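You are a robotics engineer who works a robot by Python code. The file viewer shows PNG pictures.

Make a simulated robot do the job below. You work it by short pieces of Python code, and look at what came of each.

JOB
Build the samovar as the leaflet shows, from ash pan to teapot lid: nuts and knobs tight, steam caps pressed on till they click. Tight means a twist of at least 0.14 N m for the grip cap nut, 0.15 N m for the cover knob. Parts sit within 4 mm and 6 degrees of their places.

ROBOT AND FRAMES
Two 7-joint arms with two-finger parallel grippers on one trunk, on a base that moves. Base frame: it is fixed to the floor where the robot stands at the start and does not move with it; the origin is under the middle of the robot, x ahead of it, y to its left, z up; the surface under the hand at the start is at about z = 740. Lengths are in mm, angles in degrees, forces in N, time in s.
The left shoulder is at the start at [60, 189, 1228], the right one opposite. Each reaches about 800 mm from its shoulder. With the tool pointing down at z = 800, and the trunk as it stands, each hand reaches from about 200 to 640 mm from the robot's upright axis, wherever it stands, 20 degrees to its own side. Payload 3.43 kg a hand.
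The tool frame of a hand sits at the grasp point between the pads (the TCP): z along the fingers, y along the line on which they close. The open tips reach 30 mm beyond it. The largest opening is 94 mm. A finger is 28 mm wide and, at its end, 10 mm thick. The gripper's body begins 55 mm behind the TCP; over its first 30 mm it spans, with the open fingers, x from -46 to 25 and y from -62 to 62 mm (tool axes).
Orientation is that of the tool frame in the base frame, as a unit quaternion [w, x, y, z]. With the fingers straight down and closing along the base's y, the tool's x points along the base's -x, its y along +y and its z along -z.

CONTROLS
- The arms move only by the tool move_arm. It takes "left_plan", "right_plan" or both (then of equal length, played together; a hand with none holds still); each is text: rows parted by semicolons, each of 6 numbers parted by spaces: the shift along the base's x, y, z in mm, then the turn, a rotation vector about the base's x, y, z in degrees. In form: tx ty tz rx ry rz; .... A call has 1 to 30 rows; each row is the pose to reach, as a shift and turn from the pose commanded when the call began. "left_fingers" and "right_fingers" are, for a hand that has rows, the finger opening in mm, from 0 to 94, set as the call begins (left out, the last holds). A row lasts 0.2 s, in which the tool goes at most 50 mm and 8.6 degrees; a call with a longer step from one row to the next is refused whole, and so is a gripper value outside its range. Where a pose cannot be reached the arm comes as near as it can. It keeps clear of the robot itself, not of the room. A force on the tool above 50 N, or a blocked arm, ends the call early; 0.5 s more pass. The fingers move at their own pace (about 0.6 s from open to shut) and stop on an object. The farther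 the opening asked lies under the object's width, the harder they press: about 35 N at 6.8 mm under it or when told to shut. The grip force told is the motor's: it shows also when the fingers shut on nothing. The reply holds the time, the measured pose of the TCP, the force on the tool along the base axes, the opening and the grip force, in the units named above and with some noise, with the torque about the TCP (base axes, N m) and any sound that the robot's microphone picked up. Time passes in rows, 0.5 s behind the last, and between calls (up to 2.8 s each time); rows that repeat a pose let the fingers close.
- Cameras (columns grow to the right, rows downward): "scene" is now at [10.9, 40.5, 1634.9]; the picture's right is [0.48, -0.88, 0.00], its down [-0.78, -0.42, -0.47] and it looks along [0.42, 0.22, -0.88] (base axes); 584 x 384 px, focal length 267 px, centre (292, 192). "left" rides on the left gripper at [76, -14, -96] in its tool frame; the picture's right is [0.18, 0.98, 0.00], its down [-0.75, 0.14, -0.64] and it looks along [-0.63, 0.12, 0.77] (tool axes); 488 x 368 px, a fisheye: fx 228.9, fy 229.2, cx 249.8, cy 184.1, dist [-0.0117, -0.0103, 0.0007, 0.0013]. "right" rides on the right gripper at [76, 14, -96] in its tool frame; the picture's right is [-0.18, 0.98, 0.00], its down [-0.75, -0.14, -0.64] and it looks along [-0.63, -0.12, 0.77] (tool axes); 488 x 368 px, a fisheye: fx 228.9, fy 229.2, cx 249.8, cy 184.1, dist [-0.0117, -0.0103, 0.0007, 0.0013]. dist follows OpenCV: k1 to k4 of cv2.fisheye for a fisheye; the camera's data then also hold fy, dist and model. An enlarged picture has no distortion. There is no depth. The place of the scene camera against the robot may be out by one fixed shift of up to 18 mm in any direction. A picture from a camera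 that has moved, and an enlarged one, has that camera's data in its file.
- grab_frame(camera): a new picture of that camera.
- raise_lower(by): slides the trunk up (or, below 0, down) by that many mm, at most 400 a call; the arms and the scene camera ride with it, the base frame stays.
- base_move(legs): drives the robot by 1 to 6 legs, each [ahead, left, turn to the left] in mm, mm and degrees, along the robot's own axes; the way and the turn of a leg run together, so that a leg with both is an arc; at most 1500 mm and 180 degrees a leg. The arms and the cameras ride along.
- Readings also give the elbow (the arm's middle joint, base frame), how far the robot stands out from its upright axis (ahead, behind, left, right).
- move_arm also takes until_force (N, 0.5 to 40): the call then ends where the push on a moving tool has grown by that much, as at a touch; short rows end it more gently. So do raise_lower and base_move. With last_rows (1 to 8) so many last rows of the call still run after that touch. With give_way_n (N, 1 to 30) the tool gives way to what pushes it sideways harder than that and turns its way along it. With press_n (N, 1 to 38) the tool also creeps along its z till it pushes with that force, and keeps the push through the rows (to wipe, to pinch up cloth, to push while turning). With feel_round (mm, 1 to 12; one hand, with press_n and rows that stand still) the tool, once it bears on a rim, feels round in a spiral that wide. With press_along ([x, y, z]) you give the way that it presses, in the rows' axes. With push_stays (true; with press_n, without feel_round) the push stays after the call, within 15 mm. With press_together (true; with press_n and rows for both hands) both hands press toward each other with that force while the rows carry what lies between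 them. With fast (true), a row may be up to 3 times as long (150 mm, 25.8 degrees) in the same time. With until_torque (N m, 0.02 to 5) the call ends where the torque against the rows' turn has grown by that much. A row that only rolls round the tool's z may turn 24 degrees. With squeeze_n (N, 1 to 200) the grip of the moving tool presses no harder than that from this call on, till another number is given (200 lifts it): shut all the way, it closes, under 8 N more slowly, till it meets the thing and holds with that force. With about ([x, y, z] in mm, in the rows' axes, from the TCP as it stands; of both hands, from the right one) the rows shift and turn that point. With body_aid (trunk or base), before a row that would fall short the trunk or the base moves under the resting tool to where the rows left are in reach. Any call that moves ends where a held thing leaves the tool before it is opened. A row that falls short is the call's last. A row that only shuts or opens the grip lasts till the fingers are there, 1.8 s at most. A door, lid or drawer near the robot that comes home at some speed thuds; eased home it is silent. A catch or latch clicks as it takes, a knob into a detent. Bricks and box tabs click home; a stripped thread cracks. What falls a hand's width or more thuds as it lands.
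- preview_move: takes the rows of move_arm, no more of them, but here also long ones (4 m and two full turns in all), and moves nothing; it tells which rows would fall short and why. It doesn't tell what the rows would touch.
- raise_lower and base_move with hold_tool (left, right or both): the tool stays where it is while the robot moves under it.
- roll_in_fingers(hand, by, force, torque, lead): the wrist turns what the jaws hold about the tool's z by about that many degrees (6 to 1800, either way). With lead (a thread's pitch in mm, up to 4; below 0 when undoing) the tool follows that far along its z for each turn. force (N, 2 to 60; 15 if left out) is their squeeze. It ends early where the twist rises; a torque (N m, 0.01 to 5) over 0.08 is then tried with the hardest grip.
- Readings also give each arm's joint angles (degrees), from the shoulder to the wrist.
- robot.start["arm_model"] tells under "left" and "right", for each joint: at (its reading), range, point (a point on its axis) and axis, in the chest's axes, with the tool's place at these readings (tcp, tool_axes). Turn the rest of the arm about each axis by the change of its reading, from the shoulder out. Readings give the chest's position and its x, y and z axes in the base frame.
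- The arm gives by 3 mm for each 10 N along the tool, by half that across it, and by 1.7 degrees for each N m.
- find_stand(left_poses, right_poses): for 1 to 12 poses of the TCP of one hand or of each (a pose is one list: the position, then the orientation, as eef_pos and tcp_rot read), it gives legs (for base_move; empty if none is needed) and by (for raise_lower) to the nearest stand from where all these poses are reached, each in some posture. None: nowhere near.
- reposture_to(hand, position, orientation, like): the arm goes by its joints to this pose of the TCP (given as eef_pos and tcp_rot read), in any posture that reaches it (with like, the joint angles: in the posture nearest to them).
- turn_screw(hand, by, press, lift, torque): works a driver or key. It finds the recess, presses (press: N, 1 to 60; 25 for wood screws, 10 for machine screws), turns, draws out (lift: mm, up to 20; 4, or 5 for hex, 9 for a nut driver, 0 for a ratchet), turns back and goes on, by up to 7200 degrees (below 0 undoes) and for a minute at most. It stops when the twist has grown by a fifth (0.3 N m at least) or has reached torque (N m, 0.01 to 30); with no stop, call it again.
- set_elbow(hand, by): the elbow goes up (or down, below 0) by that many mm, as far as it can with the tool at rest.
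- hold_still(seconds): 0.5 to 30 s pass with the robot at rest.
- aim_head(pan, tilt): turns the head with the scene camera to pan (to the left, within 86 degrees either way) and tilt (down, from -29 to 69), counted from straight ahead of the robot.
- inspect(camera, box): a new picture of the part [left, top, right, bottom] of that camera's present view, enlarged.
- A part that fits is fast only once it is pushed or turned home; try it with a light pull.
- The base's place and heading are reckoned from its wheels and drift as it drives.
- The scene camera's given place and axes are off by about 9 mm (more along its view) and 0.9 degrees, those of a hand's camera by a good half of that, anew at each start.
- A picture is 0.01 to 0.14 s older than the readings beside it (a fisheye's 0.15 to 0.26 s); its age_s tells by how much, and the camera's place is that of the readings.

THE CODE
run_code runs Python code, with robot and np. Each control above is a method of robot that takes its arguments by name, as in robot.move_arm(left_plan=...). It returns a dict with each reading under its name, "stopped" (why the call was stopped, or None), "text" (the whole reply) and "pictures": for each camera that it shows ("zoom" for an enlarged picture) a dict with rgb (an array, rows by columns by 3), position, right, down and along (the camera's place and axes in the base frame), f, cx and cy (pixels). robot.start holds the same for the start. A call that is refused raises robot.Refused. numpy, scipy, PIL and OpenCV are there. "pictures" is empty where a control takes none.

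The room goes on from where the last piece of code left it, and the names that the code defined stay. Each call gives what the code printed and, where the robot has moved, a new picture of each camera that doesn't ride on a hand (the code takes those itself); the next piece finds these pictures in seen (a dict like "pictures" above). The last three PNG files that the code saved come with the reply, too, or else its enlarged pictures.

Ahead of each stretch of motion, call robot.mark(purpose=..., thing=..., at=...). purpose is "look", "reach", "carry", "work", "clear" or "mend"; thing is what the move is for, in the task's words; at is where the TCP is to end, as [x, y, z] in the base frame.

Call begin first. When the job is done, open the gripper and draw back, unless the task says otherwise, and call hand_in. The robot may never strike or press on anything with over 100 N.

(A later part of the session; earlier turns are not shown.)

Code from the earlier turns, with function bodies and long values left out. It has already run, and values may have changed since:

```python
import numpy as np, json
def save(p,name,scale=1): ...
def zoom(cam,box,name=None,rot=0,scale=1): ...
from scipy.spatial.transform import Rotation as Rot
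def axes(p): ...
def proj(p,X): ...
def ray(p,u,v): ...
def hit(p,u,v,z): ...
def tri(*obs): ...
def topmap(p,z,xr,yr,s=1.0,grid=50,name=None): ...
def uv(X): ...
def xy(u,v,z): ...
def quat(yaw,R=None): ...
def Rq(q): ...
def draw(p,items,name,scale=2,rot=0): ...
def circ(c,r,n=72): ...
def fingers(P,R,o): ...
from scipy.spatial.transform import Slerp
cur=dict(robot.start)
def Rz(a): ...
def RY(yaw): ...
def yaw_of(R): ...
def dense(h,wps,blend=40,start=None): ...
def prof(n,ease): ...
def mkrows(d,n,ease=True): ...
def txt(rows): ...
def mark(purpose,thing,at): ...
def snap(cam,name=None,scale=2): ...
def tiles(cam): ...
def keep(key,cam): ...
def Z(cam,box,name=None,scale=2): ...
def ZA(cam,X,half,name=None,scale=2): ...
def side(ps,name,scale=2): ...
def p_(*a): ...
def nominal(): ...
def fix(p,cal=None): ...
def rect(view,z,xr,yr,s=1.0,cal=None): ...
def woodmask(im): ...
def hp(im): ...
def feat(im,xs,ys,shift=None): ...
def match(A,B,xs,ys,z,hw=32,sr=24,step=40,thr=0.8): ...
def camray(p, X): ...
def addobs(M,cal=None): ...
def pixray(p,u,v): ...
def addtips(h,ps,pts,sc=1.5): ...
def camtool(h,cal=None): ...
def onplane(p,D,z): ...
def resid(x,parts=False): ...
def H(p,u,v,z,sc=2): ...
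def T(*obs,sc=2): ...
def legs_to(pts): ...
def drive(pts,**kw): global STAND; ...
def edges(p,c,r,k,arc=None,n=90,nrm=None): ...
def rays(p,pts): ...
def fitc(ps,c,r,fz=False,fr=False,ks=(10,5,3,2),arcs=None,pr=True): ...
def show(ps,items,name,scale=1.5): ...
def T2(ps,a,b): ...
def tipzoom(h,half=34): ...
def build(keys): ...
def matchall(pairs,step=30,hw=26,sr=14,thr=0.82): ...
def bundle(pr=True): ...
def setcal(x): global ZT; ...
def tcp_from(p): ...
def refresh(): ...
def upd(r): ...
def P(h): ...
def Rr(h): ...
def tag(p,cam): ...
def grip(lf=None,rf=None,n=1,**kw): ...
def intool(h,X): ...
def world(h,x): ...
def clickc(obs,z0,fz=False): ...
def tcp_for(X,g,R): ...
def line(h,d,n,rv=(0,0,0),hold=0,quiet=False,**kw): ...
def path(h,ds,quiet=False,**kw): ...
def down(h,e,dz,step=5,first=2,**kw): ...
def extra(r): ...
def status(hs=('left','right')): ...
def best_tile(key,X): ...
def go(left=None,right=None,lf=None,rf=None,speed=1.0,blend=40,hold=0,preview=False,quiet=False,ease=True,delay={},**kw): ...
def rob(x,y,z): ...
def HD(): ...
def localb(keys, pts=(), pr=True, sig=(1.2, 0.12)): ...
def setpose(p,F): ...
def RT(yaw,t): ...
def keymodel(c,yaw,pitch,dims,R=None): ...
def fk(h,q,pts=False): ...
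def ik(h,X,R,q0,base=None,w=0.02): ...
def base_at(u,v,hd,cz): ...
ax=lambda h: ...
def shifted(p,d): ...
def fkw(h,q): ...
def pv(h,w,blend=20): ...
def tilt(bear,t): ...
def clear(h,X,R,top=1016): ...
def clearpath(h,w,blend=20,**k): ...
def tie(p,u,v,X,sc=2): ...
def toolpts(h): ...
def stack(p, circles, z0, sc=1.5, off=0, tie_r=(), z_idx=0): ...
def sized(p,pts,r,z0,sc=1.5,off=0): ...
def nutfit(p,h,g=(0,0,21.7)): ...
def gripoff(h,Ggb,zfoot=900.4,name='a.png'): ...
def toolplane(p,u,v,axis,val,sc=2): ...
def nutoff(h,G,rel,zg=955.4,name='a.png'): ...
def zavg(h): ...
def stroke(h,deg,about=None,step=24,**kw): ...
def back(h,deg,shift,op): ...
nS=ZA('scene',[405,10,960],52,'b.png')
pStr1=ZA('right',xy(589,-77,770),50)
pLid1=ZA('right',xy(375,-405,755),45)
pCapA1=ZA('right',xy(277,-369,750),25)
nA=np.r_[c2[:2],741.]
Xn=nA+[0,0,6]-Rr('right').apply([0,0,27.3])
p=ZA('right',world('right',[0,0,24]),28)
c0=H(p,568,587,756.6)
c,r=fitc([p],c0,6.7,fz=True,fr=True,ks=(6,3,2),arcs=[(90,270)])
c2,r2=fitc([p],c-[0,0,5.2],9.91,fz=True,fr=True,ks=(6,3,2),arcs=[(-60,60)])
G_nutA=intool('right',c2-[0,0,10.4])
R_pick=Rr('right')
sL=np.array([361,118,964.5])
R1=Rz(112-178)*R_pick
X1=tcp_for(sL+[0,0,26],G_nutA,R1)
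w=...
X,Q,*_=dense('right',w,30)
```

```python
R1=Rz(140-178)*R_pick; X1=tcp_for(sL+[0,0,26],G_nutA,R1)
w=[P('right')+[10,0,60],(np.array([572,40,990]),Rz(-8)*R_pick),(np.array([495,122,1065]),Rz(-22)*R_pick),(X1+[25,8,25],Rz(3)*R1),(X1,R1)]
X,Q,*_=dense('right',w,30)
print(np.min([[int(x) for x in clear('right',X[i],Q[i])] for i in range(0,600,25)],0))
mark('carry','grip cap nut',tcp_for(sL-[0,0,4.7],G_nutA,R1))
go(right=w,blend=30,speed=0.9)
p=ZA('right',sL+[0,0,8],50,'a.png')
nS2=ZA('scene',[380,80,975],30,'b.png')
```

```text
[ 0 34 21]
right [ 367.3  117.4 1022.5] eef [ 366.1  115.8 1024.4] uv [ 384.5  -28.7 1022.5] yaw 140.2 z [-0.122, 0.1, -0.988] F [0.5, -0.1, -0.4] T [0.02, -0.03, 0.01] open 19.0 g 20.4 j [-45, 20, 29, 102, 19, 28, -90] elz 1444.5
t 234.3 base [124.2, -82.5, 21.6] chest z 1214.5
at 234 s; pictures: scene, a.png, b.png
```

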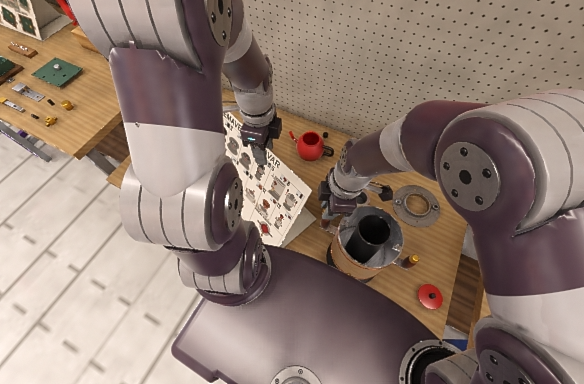

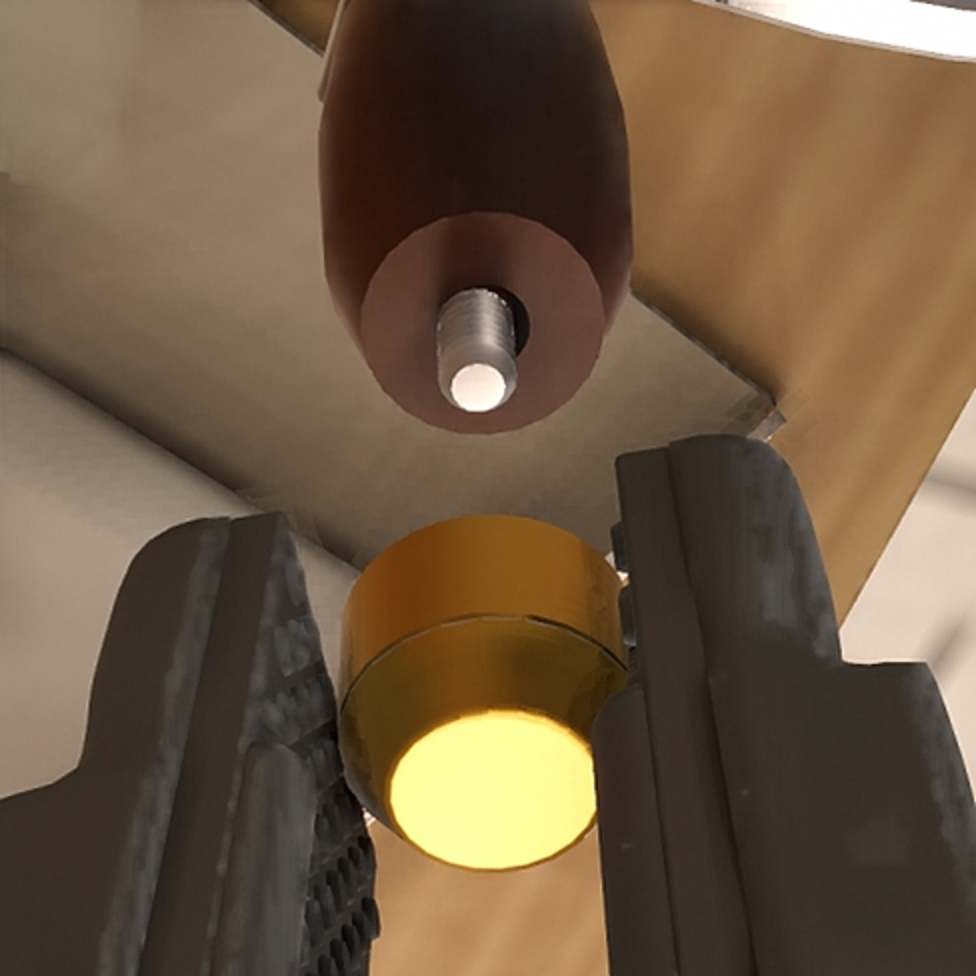

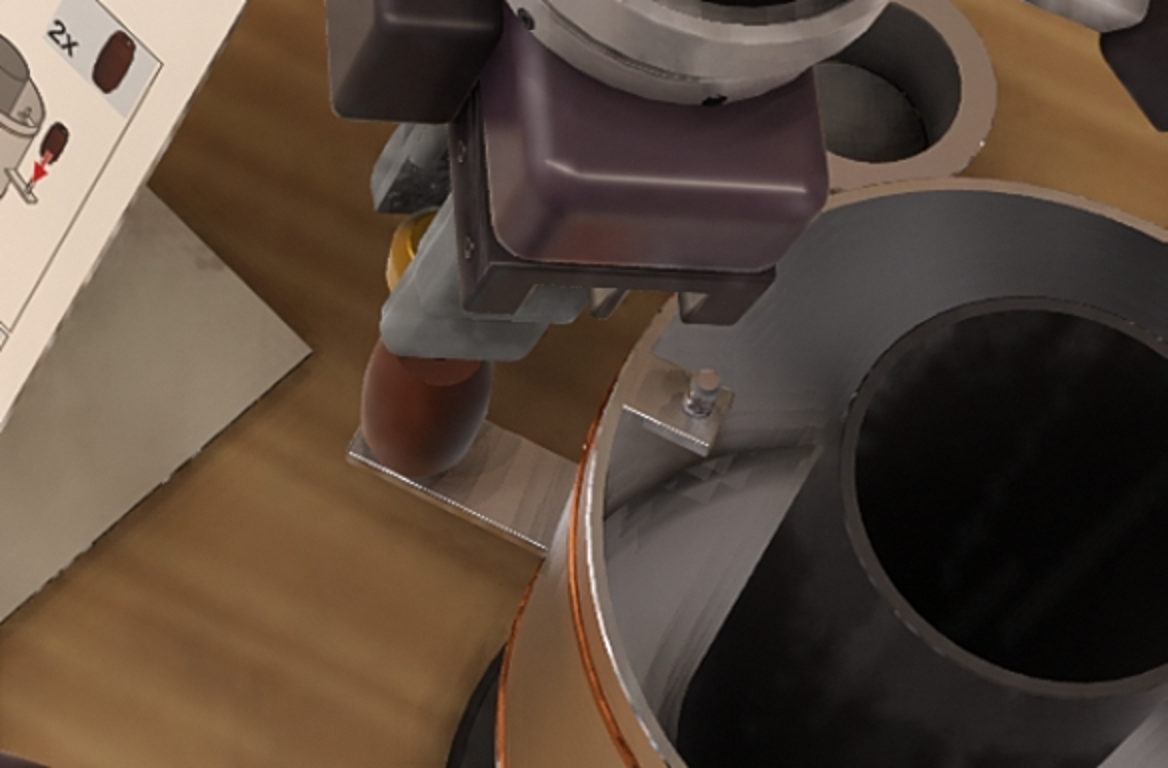

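```python
cg,rg=fitc([p],H(p,482,322,955.4),9.38,fz=True,ks=(6,3,2))
cg2,rg2=fitc([p],cg,9.38,fr=True,ks=(3,2))
nb=world('right',G_nutA)
c,r=fitc([p],H(p,493,790,nb[2]+15.6),6.7,fz=True,ks=(6,3,2))
c2,r2=fitc([p],c-[0,0,5.2],9.91,fz=True,fr=True,ks=(6,3,2),arcs=[(-90,10)])
c3,r3=fitc([p],c2-[0,0,10.4],9.91,fz=True,fr=True,ks=(6,3,2),arcs=[(-90,10)])
st=H(p,478,387,964.5); print('stud',st,'rel',st-cg,'nut',nb,intool('right',c3))
show([p],[circ(cg,9.38,30),circ(c2,9.91,30),circ(c3,9.91,30),circ(c,6.7,30)],'a.png',2)
```

```text
circle [365.13, 117.24, 955.4] r 9.36 n 87 inl 1.00 med 0.03
circle [364.99, 117.39, 955.05] r 9.38 n 87 inl 1.00 med 0.03
circle [363.1, 120.59, 1003.77] r 6.54 n 86 inl 1.00 med 0.05
circle [363.01, 120.86, 998.57] r 9.91 n 90 inl 1.00 med 0.03
circle [362.96, 120.75, 988.17] r 9.91 n 90 inl 1.00 med 0.00
stud [365.9 117.3 964.5] rel [0.8 0.  9.1] nut [363.1 120.8 988.2] [ 0.   0.1 34.7]
at 234 s; pictures: a.png
```

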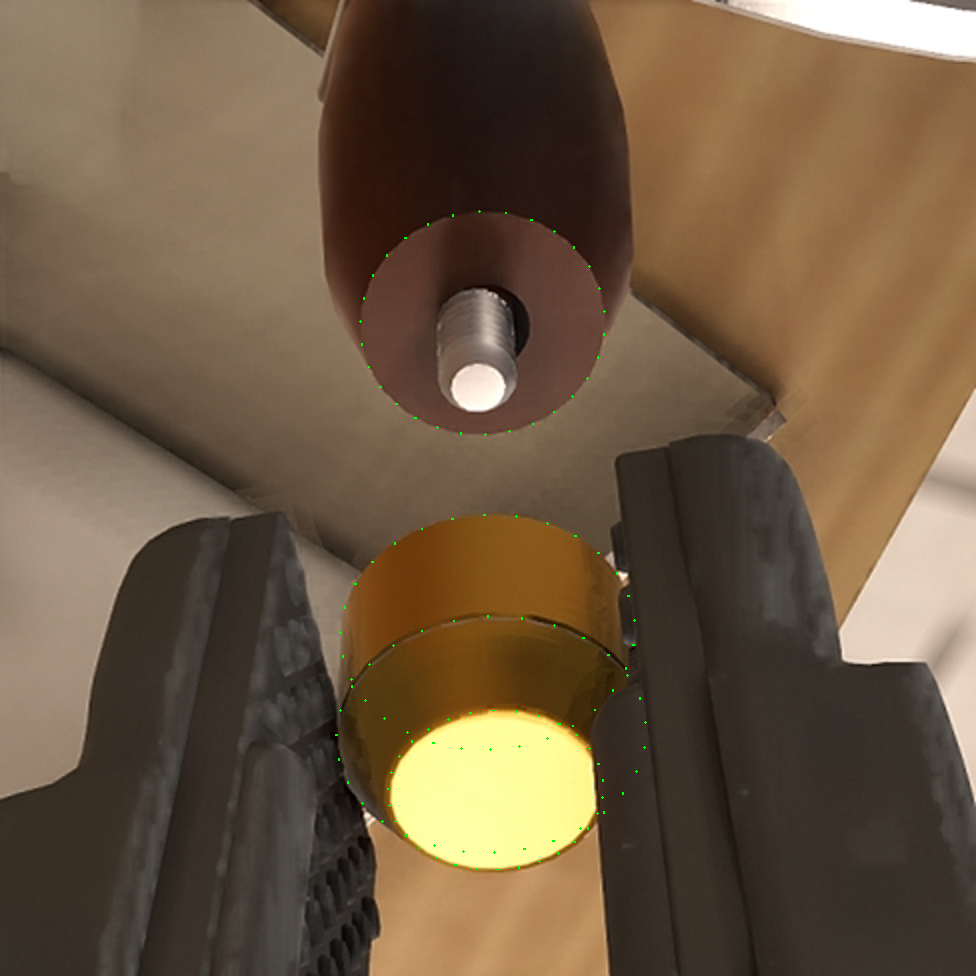

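```python
rel=np.array([0.7,0.1,9.1]); e=cg+rel-c3; print(e)
down('right',e,20.5,step=7,first=2)
e=nutoff('right',G_nutA,rel)
```

```text
[  2.9  -3.4 -23.7]
right [ 369.6  112.8 1004. ] eef [ 369.9  111.4 1005.3] uv [ 384.9  -33.9 1004. ] yaw 140.2 z [-0.122, 0.098, -0.988] F [-0.6, 0.2, -0.1] T [-0.01, -0.01, 0.01] open 19.0 g 20.2 j [-45, 22, 30, 101, 20, 26, -93] elz 1435.3
t 235.4 base [124.2, -82.5, 21.6] chest z 1214.5
nut in tool [ 0.1  0.1 34.7] stud-nut [ 0.4  1.2 -5.8] uv [ 0.8  1.  -5.8]
at 235 s; pictures: scene, a.png
```

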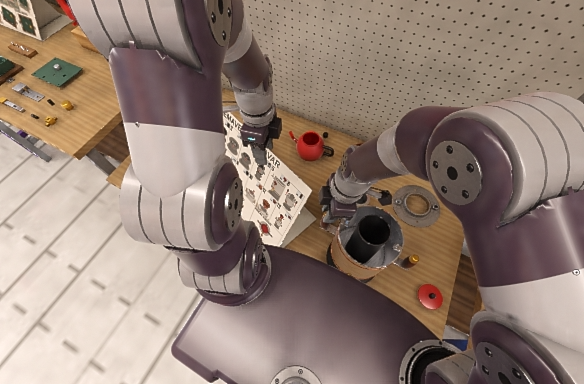

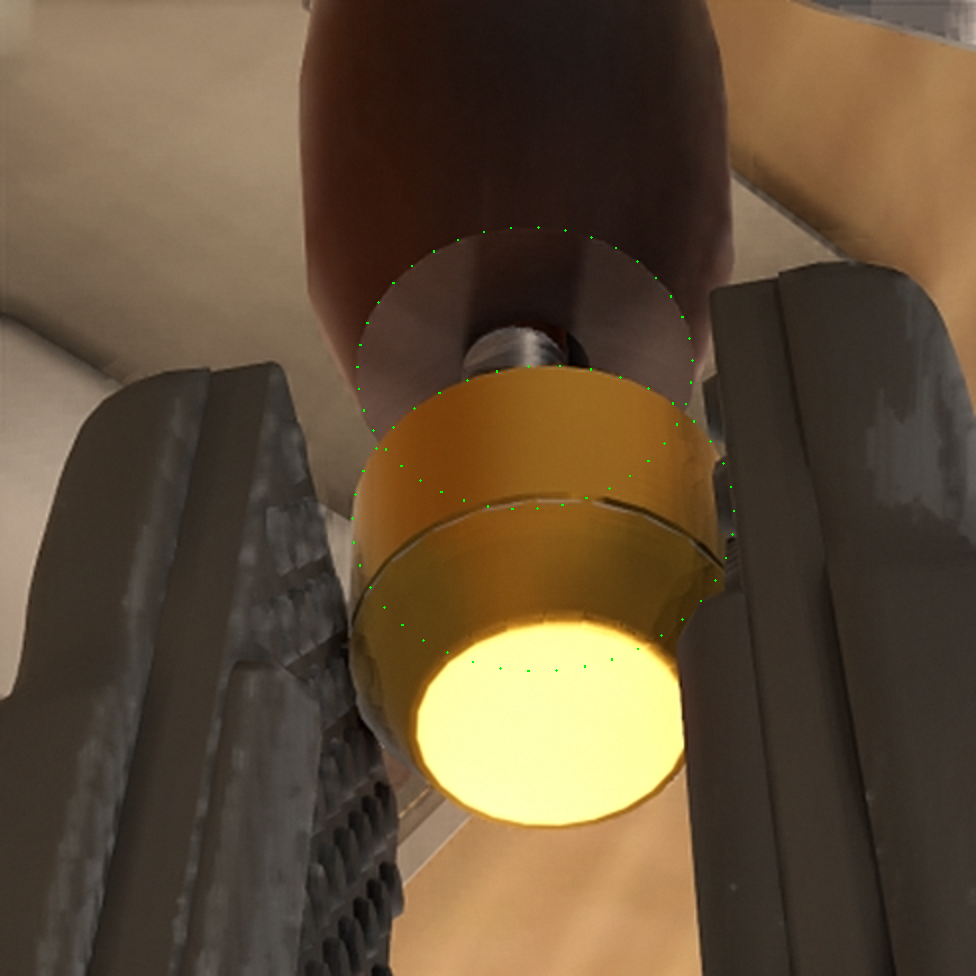

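```python
down('right',[0.6,1.0],14,step=2,first=2,until_force=3.5)
print(world('right',G_nutA),zavg('right'))
p=ZA('right',world('right',G_nutA)-[0,0,4],40,'a.png')
```

```text
>> stopped in row 4 (right hand): the force on the tool changed by as much as was asked; the commanded pose now lies on the row's line, as far along as the tool got
right [371.8 115.5 999.5] eef [371.  113.6 999.4] uv [388.  -32.2 999.5] yaw 140.3 z [-0.122, 0.099, -0.988] F [-0.3, -0.3, -0.2] T [-0.02, -0.02, 0.0] open 19.0 g 20.3 j [-45, 22, 31, 100, 21, 25, -93] elz 1430.2
t 236.7 base [124.2, -82.5, 21.6] chest z 1214.5
[367.7 118.9 965.2] 999.4359170364285
at 237 s; pictures: scene, a.png
```

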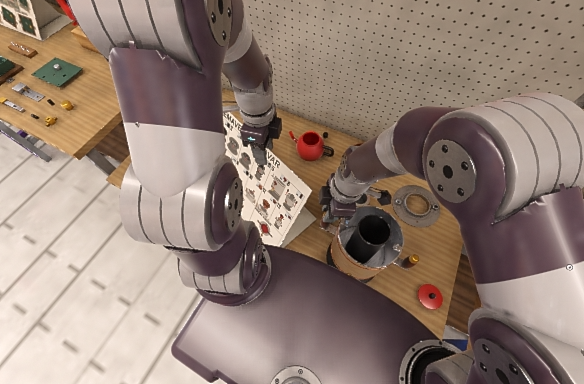

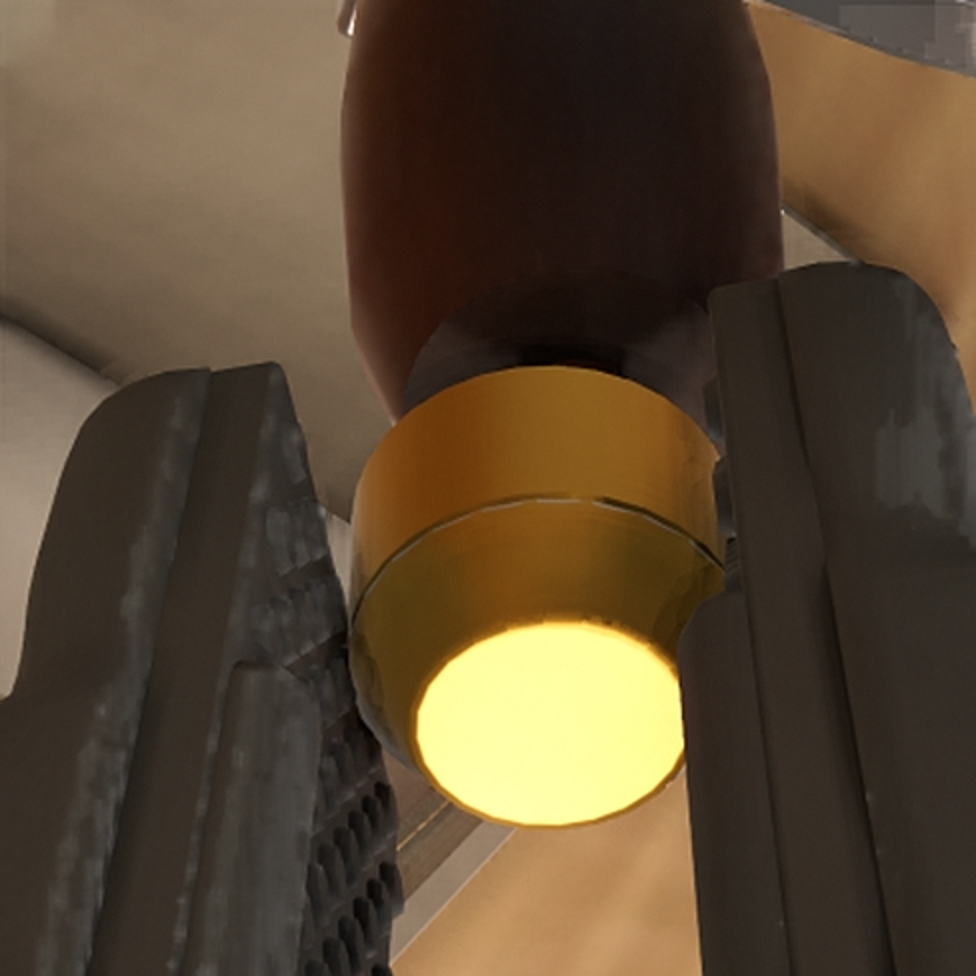

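```python
e=nutoff('right',G_nutA,rel)
```

```text
nut in tool [ 0.1  0.1 34.7] stud-nut [-1.  -1.1 -0.6] uv [-1.3 -0.7 -0.6]
at 237 s; pictures: a.png
```

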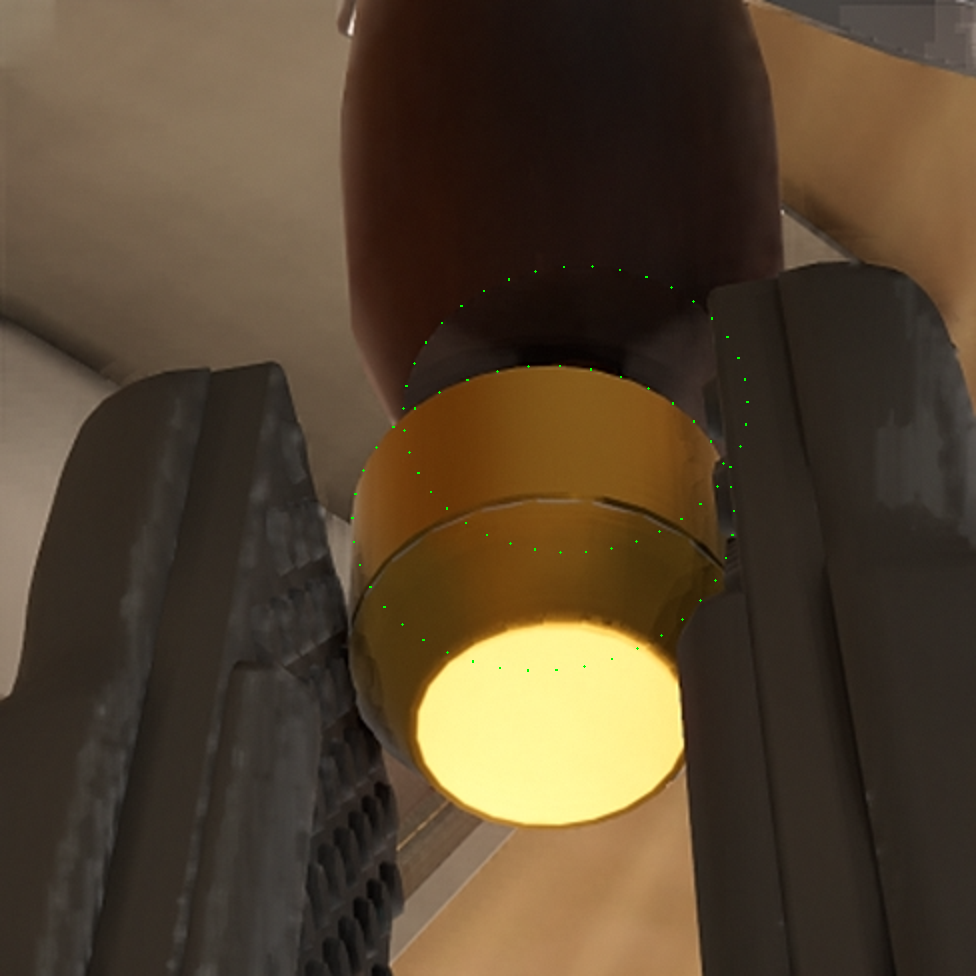

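```python
path('right',[[-0.5,-0.55,0.2]])
e=nutoff('right',G_nutA,rel)
```

```text
right [369.7 114.2 999.1] eef [369.5 113.2 998.2] uv [385.5 -32.6 999.1] yaw 140.3 z [-0.121, 0.1, -0.988] F [-0.4, 0.2, -0.8] T [-0.03, -0.01, -0.04] open 19.0 g 20.3 j [-45, 22, 31, 101, 21, 25, -93] elz 1431.9
t 237.4 base [124.2, -82.5, 21.6] chest z 1214.5
nut in tool [ 0.1  0.1 34.7] stud-nut [ 0.1 -1.4  0.2] uv [-0.4 -1.3  0.2]
at 237 s; pictures: scene, a.png
```

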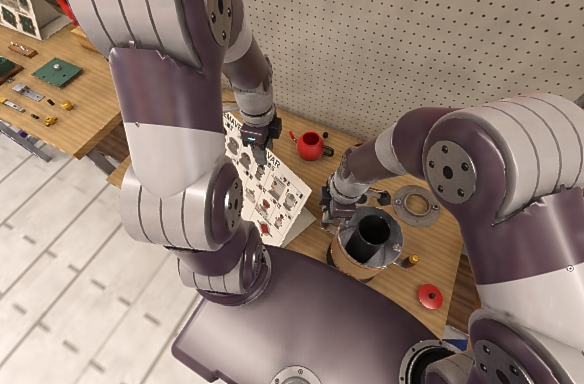

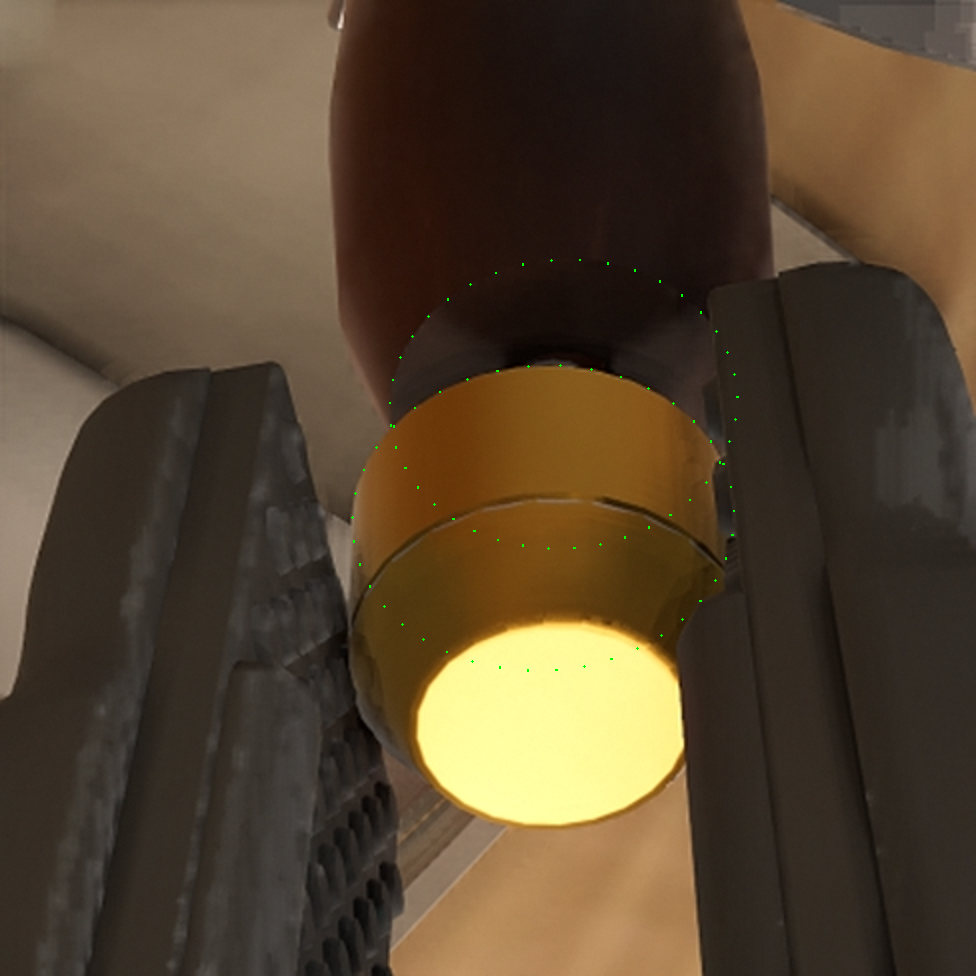

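```python
path('right',[[-0.4,-0.85,0],[-0.4,-0.85,-1.5],[-0.4,-0.85,-3.5],[-0.4,-0.85,-5.5],[-0.4,-0.85,-7.5]],until_force=4)
print(world('right',G_nutA),zavg('right'))
p=ZA('right',world('right',G_nutA)-[0,0,4],40,'a.png')
```

```text
>> stopped in row 5 (right hand): the force on the tool changed by as much as was asked; the commanded pose now lies on the row's line, as far along as the tool got
right [368.6 113.3 995.3] eef [370.3 112.7 994.4] uv [384.2 -33.  995.3] yaw 140.4 z [-0.12, 0.1, -0.988] F [0.0, 0.0, -0.1] T [0.03, -0.06, 0.01] open 19.0 g 20.5 j [-45, 23, 31, 100, 21, 24, -94] elz 1422.9
t 239.0 base [124.2, -82.5, 21.6] chest z 1214.4
[364.5 116.7 961. ] 994.8638390614587
at 239 s; pictures: scene, a.png
```

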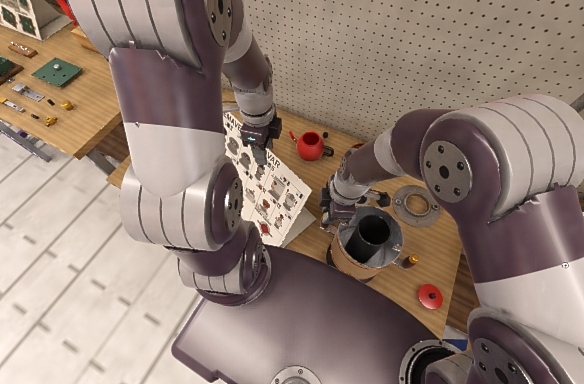

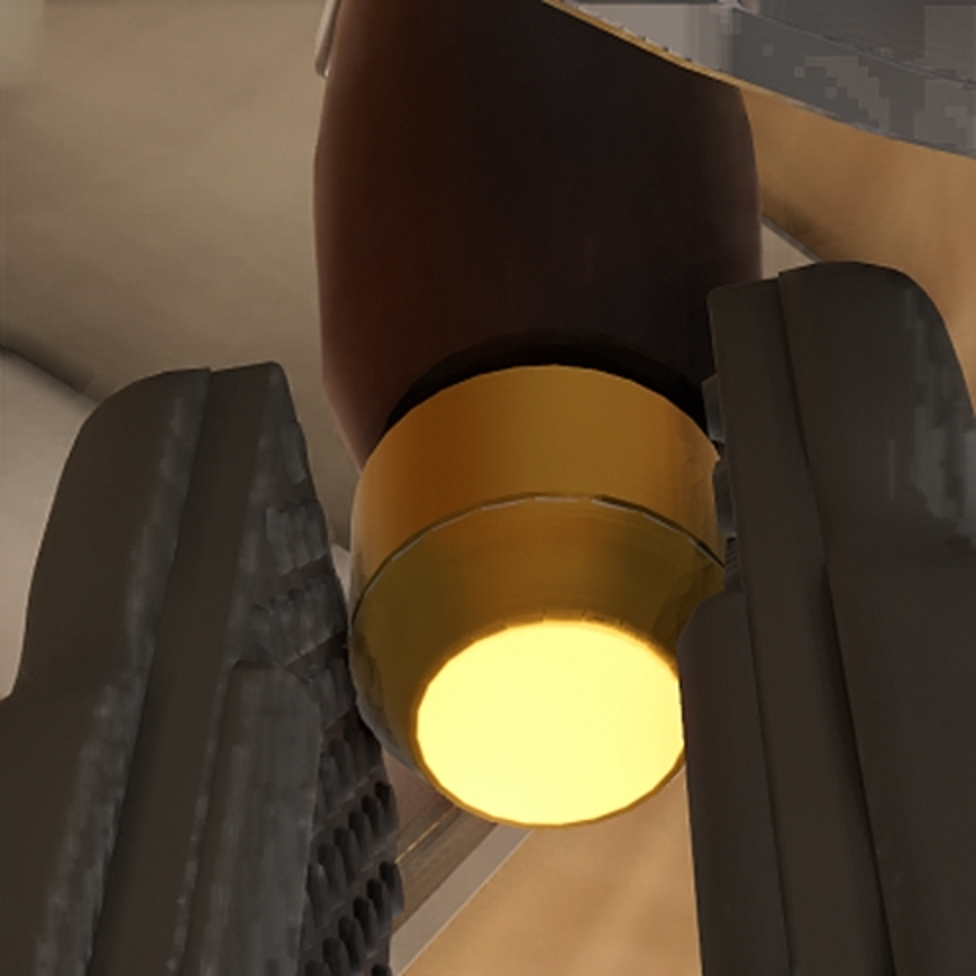

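```python
nb=world('right',G_nutA); 
Pm=(P('right')+np.array(cur['right_eef_pos']))/2; nb=nb+(Pm-P('right'))
Xs=nb+[0,0,33.0]; mark('work','grip cap nut',Xs)
Rs=RY(226)
# turn about the nut: dense rows that keep the nut's centre between the pads
R0=Rr('right'); g0=R0.inv().apply(nb+[0,0,5]-Pm); g1=np.array([0,0,28.]); n=12; rows=[np.zeros(6)]
sl=Slerp([0,1],Rot.concatenate([R0,Rs]))
for i in range(n):
    f=(i+1)/n; R=sl(f); X=nb+[0,0,5]-R.apply(g0*(1-f)+g1*f); rows.append(np.r_[X-Pm,(R*R0.inv()).as_rotvec(degrees=True)])
print(robot.preview_move(right_plan=txt(rows))['text'])
r=upd(robot.move_arm(right_plan=txt(rows),right_fingers=29)); extra(r); status(('right',))
p=ZA('right',world('right',[0,0,26]),35)
c,c2=nutfit(p,'right',g=(0,0,22.6)); show([p],[circ(c,6.7,30),circ(c2,9.91,30)],'a.png',2)
```

```text
every row is in reach
right [366.4 114.7 993.6] eef [366.1 114.5 993.1] uv [382.7 -30.9 993.6] yaw -134.3 z [-0.001, -0.009, -1.0] F [0.5, -0.3, -0.1] T [-0.03, 0.0, 0.02] open 28.8 g 0.1 j [-50, 23, 33, 96, 0, 28, -154] elz 1420.5
t 242.8 base [124.2, -82.5, 21.6] chest z 1214.5
nut top [ 1.4 -0.3 16.2]
shoulder [ 1.3 -0.4 21.4] 9.88
at 243 s; pictures: scene, a.png
```

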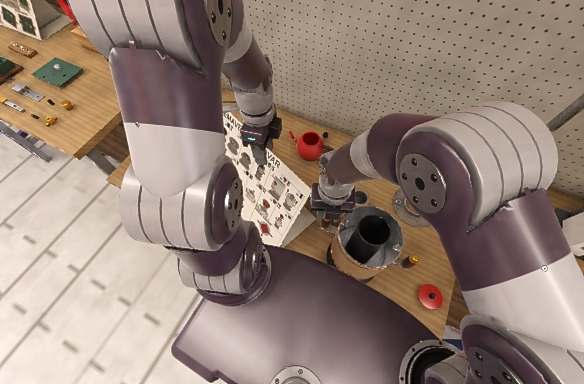

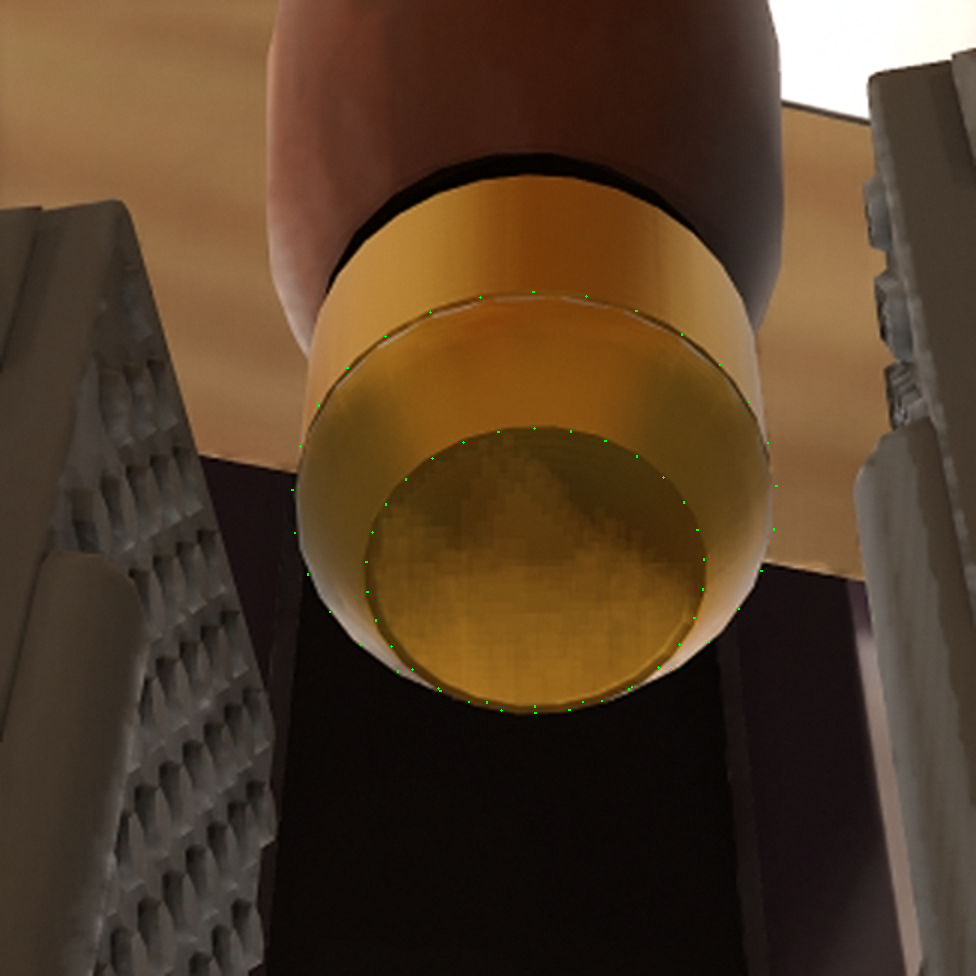

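```python
grip(rf=0,squeeze_n=15)
ab=Rr('right').apply([0.7,0,0])
r=stroke('right',312,about=ab,press_n=3,until_torque=0.1)
p=ZA('right',world('right',[0,0,26]),35)
c,c2=nutfit(p,'right',g=(0,0,22.0)); show([p],[circ(c,6.7,30),circ(c2,9.91,30)],'a.png',2)
```

```text
right [364.3 115.9 993.4] eef [365.6 114.5 993.6] uv [381.2 -29.  993.4] yaw -134.1 z [-0.001, -0.005, -1.0] F [-2.0, 1.4, 0.3] T [0.01, 0.04, 0.02] open 18.9 g 13.7 j [-50, 23, 33, 96, 0, 28, -154] elz 1422.8
t 243.8 base [124.2, -82.5, 21.6] chest z 1214.5
right [366.  114.4 992. ] eef [366.9 116.  991.9] uv [382.2 -31.  992. ] yaw -86.3 z [0.0, -0.004, -1.0] F [2.3, 0.9, 2.5] T [0.05, -0.07, 0.02] open 18.8 g 13.3 j [-50, 23, 33, 96, 0, 28, 159] elz 1420.5
t 246.9 base [124.2, -82.6, 21.6] chest z 1214.5
dz -1.58
nut top [ 3.   0.3 16. ]
shoulder [ 2.9  0.3 21.2] 9.87
at 247 s; pictures: scene, a.png
```

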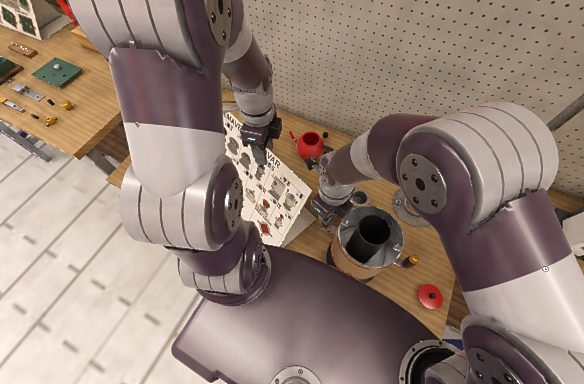

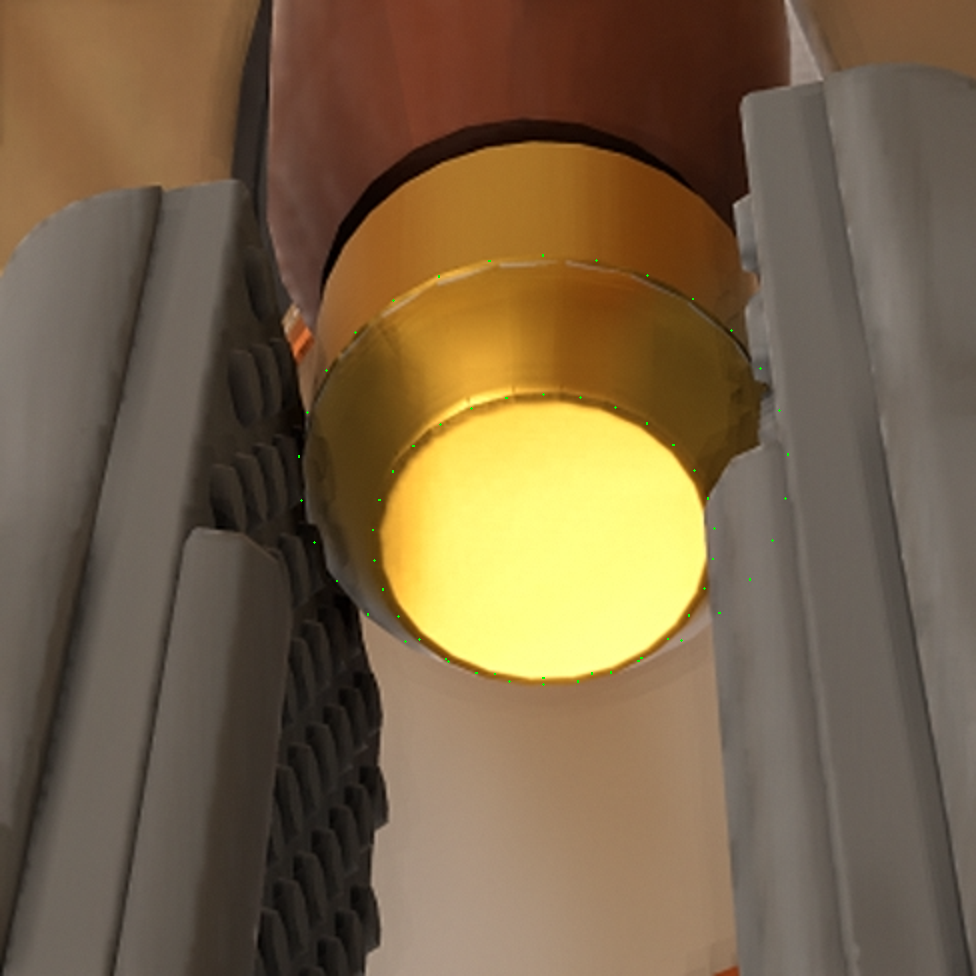

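```python
def nutxy(h,zs=22.0,name='a.png'):
    p=ZA(h,world(h,[0,0,26]),35)
    c,_=fitc([p],world(h,[0,0,zs-5.2]),6.78,fz=True,ks=(30,16,8,4,2),pr=False)
    c2,r=fitc([p],c-[0,0,5.2],9.91,fz=True,ks=(4,3,2),pr=False)
    show([p],[circ(c,6.7,30),circ(c2,9.91,30)],name,1.2)
    g=intool(h,c2); print('nut in tool',np.round(g,2),'r %.2f'%r); return g
g=nutxy('right'); sh=Rr('right').apply([g[0],g[1],0])+np.r_[np.array(cur['right_contact_force'][:2])*0.15,0]; sh[2]=0; print(sh)
back('right',312,sh*0.7,28)
g=nutxy('right')
```

```text
nut in tool [ 2.4  0.1 22. ] r 9.88
[0.3 2.5 0. ]
right [366.7 116.  990.6] eef [366.2 116.3 990.9] uv [383.5 -29.8 990.6] yaw -133.9 z [-0.008, -0.002, -1.0] F [0.3, 0.5, 0.5] T [0.02, 0.0, 0.0] open 27.9 g 0.1 j [-50, 23, 33, 95, 0, 28, -155] elz 1418.6
t 250.4 base [124.2, -82.5, 21.6] chest z 1214.5
nut in tool [-0.3  0.5 22. ] r 10.11
at 250 s; pictures: scene, a.png
```

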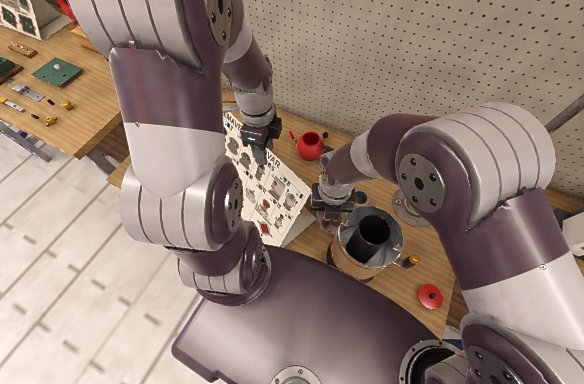

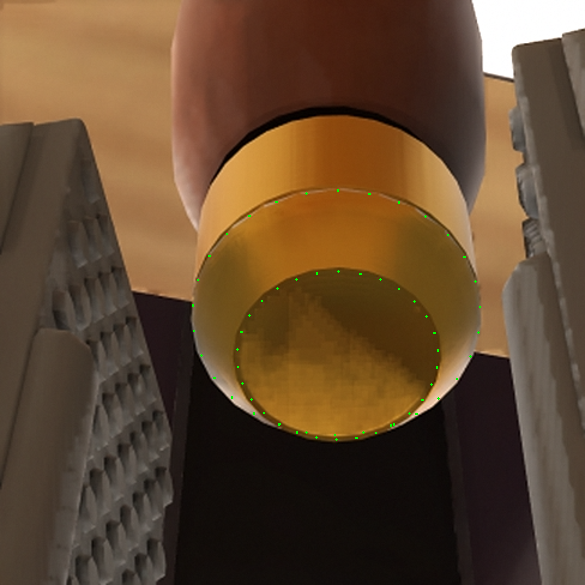

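```python
def nutxyz(h,name='a.png'):
    p=ZA(h,world(h,[0,0,26]),35)
    c,_=fitc([p],world(h,[0,0,21.5-5.2]),6.78,fz=True,ks=(30,16,8,4,2),pr=False)
    c2,r=fitc([p],c-[0,0,5.2],9.88,fz=True,ks=(4,3,2),pr=False)
    c2,r=fitc([p],c2,9.88,fr=True,ks=(2,2),pr=False)
    show([p],[circ(c2,9.88,30)],name,1.2)
    g=intool(h,c2); print('nut in tool',np.round(g,2)); return g
def closeat(h,g,zt,sq,gain=0.6):
    sh=Rr(h).apply([g[0]-0.5,g[1],0])*gain; sh[2]=zt-g[2]
    if np.linalg.norm(sh[:2])<0.5: sh[:2]=0
    r=path(h,[sh]*4,squeeze_n=sq,**{h+'_fingers':0}); return r
tot=312
for k in range(3):
    g=nutxyz('right')
    if np.abs(g[:2]).max()>3.5 or not 17<g[2]<25: print('odd'); break
    closeat('right',g,22.0,15)
    r=stroke('right',312,press_n=3,until_torque=0.1)
    if r['stopped']: break
    tot+=312
    back('right',312,[0,0,1.5],28)
print(tot)
g=nutxyz('right')
```

```text
nut in tool [ 0.8  0.7 20.1]
right [366.4 117.6 993.3] eef [366.9 117.6 992.9] uv [383.7 -28.2 993.3] yaw -134.3 z [-0.008, -0.004, -1.0] F [-0.9, 1.7, 0.5] T [0.02, -0.02, -0.03] open 19.1 g 13.3 j [-50, 23, 33, 96, 1, 28, -155] elz 1420.2
t 251.2 base [124.2, -82.5, 21.6] chest z 1214.7
right [365.9 117.8 991.7] eef [367.8 119.7 992.2] uv [383.4 -27.8 991.7] yaw -86.3 z [-0.002, 0.002, -1.0] F [-1.3, 2.6, 1.3] T [0.05, -0.01, 0.01] open 18.9 g 12.9 j [-50, 23, 34, 96, 0, 28, 158] elz 1420.2
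t 254.3 base [124.2, -82.5, 21.6] chest z 1214.7
dz -1.14
right [366.6 117.7 991.2] eef [366.7 118.3 993. ] uv [384.  -28.2 991.2] yaw -134.2 z [0.0, -0.008, -1.0] F [-0.2, 0.2, 0.9] T [0.01, 0.0, 0.01] open 27.9 g 0.0 j [-50, 23, 34, 95, 0, 29, -154] elz 1418.4
t 258.0 base [124.2, -82.5, 21.6] chest z 1214.7
nut in tool [ 1.8  0.3 21.2]
right [367.4 117.5 992.5] eef [367.2 118.8 993.3] uv [384.7 -28.7 992.5] yaw -134.0 z [-0.004, -0.004, -1.0] F [-0.9, 0.3, 0.1] T [0.01, 0.05, 0.03] open 18.8 g 13.2 j [-50, 23, 33, 95, 0, 29, -155] elz 1417.5
t 259.0 base [124.2, -82.5, 21.6] chest z 1214.7
right [368.5 118.2 991.5] eef [367.6 119.5 992. ] uv [385.9 -28.4 991.5] yaw -86.3 z [-0.001, -0.003, -1.0] F [0.5, 3.1, 2.4] T [0.04, -0.01, 0.04] open 18.8 g 12.9 j [-50, 23, 34, 95, 0, 28, 158] elz 1419.5
t 262.1 base [124.2, -82.5, 21.6] chest z 1214.7
dz -1.19
right [367.7 116.7 991.6] eef [367.1 117.8 992. ] uv [384.7 -29.5 991.6] yaw -133.7 z [-0.007, -0.006, -1.0] F [0.7, -0.2, -0.1] T [-0.06, 0.02, 0.0] open 27.8 g 0.0 j [-50, 23, 34, 95, 0, 29, -155] elz 1420.9
t 265.8 base [124.2, -82.5, 21.6] chest z 1214.5
nut in tool [ 2.5  0.  21.7]
right [368.  116.7 991.6] eef [368.1 118.1 991.9] uv [385.  -29.7 991.6] yaw -134.3 z [-0.009, -0.007, -1.0] F [-1.9, 0.8, 0.7] T [0.03, 0.04, 0.01] open 18.6 g 13.1 j [-50, 23, 34, 95, 0, 29, -155] elz 1420.9
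t 266.7 base [124.2, -82.5, 21.6] chest z 1214.5
right [367.4 117.5 989.9] eef [368.5 116.8 990. ] uv [384.7 -28.7 989.9] yaw -86.2 z [-0.003, -0.008, -1.0] F [0.9, 0.0, 2.7] T [-0.02, -0.06, 0.01] open 18.6 g 13.2 j [-50, 23, 34, 95, 0, 29, 158] elz 1418.6
t 269.8 base [124.2, -82.6, 21.6] chest z 1214.5
dz -1.79
right [367.1 116.9 990. ] eef [367.4 118.7 990. ] uv [384.2 -29.2 990. ] yaw -133.9 z [0.0, -0.005, -1.0] F [0.1, -0.5, 0.0] T [0.0, -0.02, 0.01] open 27.6 g 0.1 j [-50, 23, 34, 95, 0, 28, -154] elz 1418.7
t 273.6 base [124.2, -82.5, 21.6] chest z 1214.5
1248
nut in tool [ 1.1  1.3 20.9]
at 274 s; pictures: scene, a.png
```

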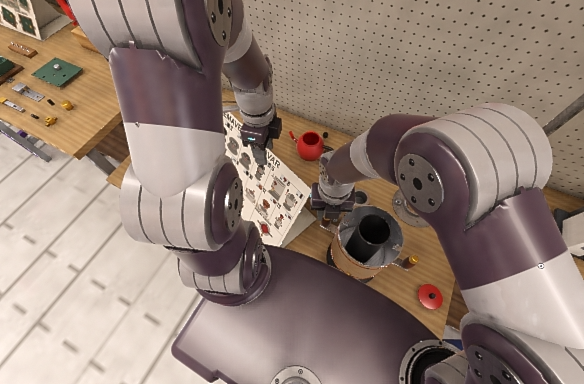

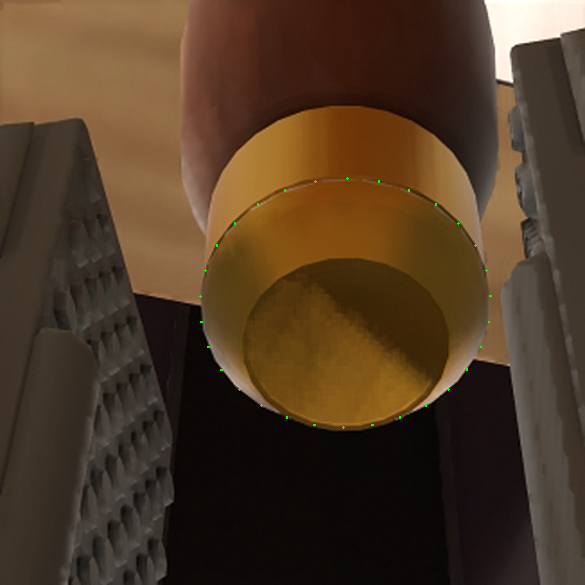

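```python
closeat('right',g,22.2,18)
r=stroke('right',312,step=14,press_n=2,until_torque=0.1)
g=nutxy('right')
```

```text
right [368.  117.9 990.5] eef [368.2 117.1 992.3] uv [385.4 -28.6 990.5] yaw -134.2 z [-0.003, -0.008, -1.0] F [-0.8, 0.2, -0.5] T [0.01, 0.02, 0.03] open 18.9 g 14.8 j [-50, 23, 34, 95, 0, 29, -154] elz 1419.1
t 274.4 base [124.2, -82.5, 21.6] chest z 1214.5
>> stopped in row 17 (right hand): the torque grew by the amount asked; the commanded pose is now the measured one
right [369.5 118.2 990.8] eef [368.8 118.4 990.1] uv [386.9 -28.8 990.8] yaw 26.8 z [0.002, 0.002, -1.0] F [0.8, 1.2, -0.1] T [0.06, 0.01, -0.05] open 19.2 g 15.5 j [-50, 23, 34, 95, 0, 28, 44] elz 1418.7
t 278.1 base [124.2, -82.5, 21.6] chest z 1214.4
dz -0.95
nut in tool [ 1.8  0.4 22. ] r 9.92
at 278 s; pictures: scene, a.png
```

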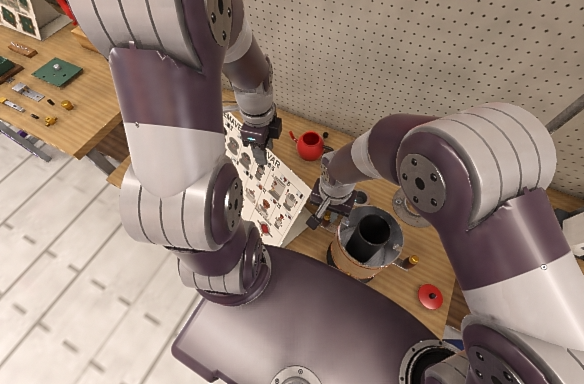

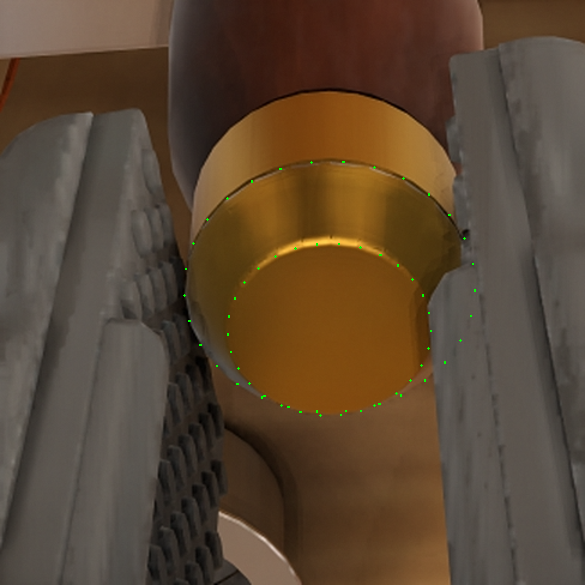

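```python
r=upd(robot.roll_in_fingers(hand='right',by=360,force=20,torque=0.2,lead=1.0)); extra(r); status(('right',)); print(r['stopped'])
g=nutxyz('right')
```

```text
>> fingers rolled: 161.0 | strokes: 5 | stopped: the twist at the wrist rose to the torque asked for
right [373.9 119.2 992.9] eef [374.  119.6 993. ] uv [391.3 -29.5 992.9] yaw 27.4 z [0.003, -0.004, -1.0] F [-0.3, -0.6, -0.7] T [-0.02, -0.03, -0.02] open 30.2 g 0.0 j [-50, 23, 33, 94, -1, 29, 44] elz 1418.5
t 309.0 base [124.2, -82.5, 21.6] chest z 1214.5
the twist at the wrist rose to the torque asked for
nut in tool [ 1.4  0.6 22.9]
at 309 s; pictures: scene, a.png
```

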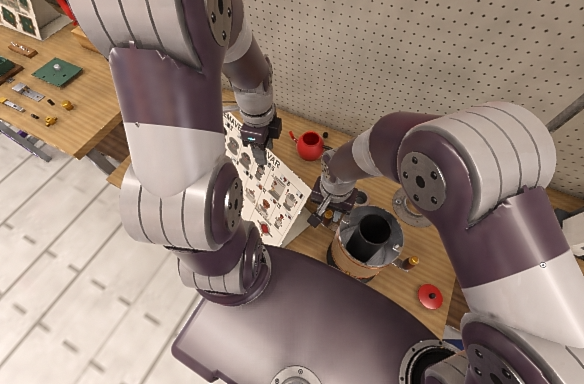

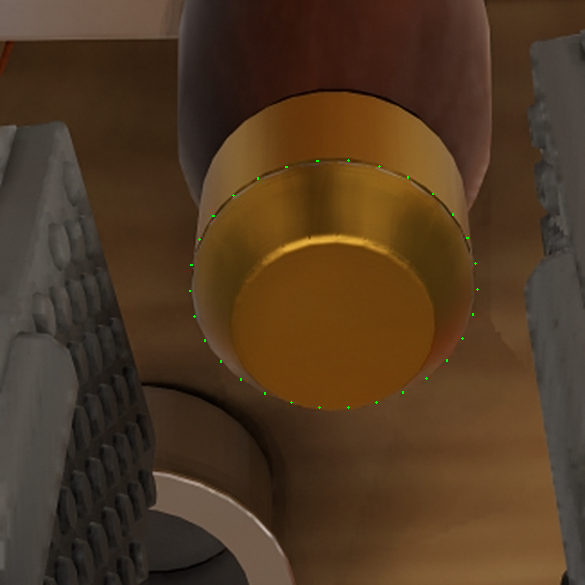

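```python
nS3=ZA('scene',[405,10,960],52)
side([nS,nS3],'a.png',1.6)
r1=snap('right','r1.png'); l1=snap('left','l1.png')
print(world('right',g))
```

```text
[372.5 119.  970. ]
at 309 s; pictures: a.png, r1.png, l1.png
```

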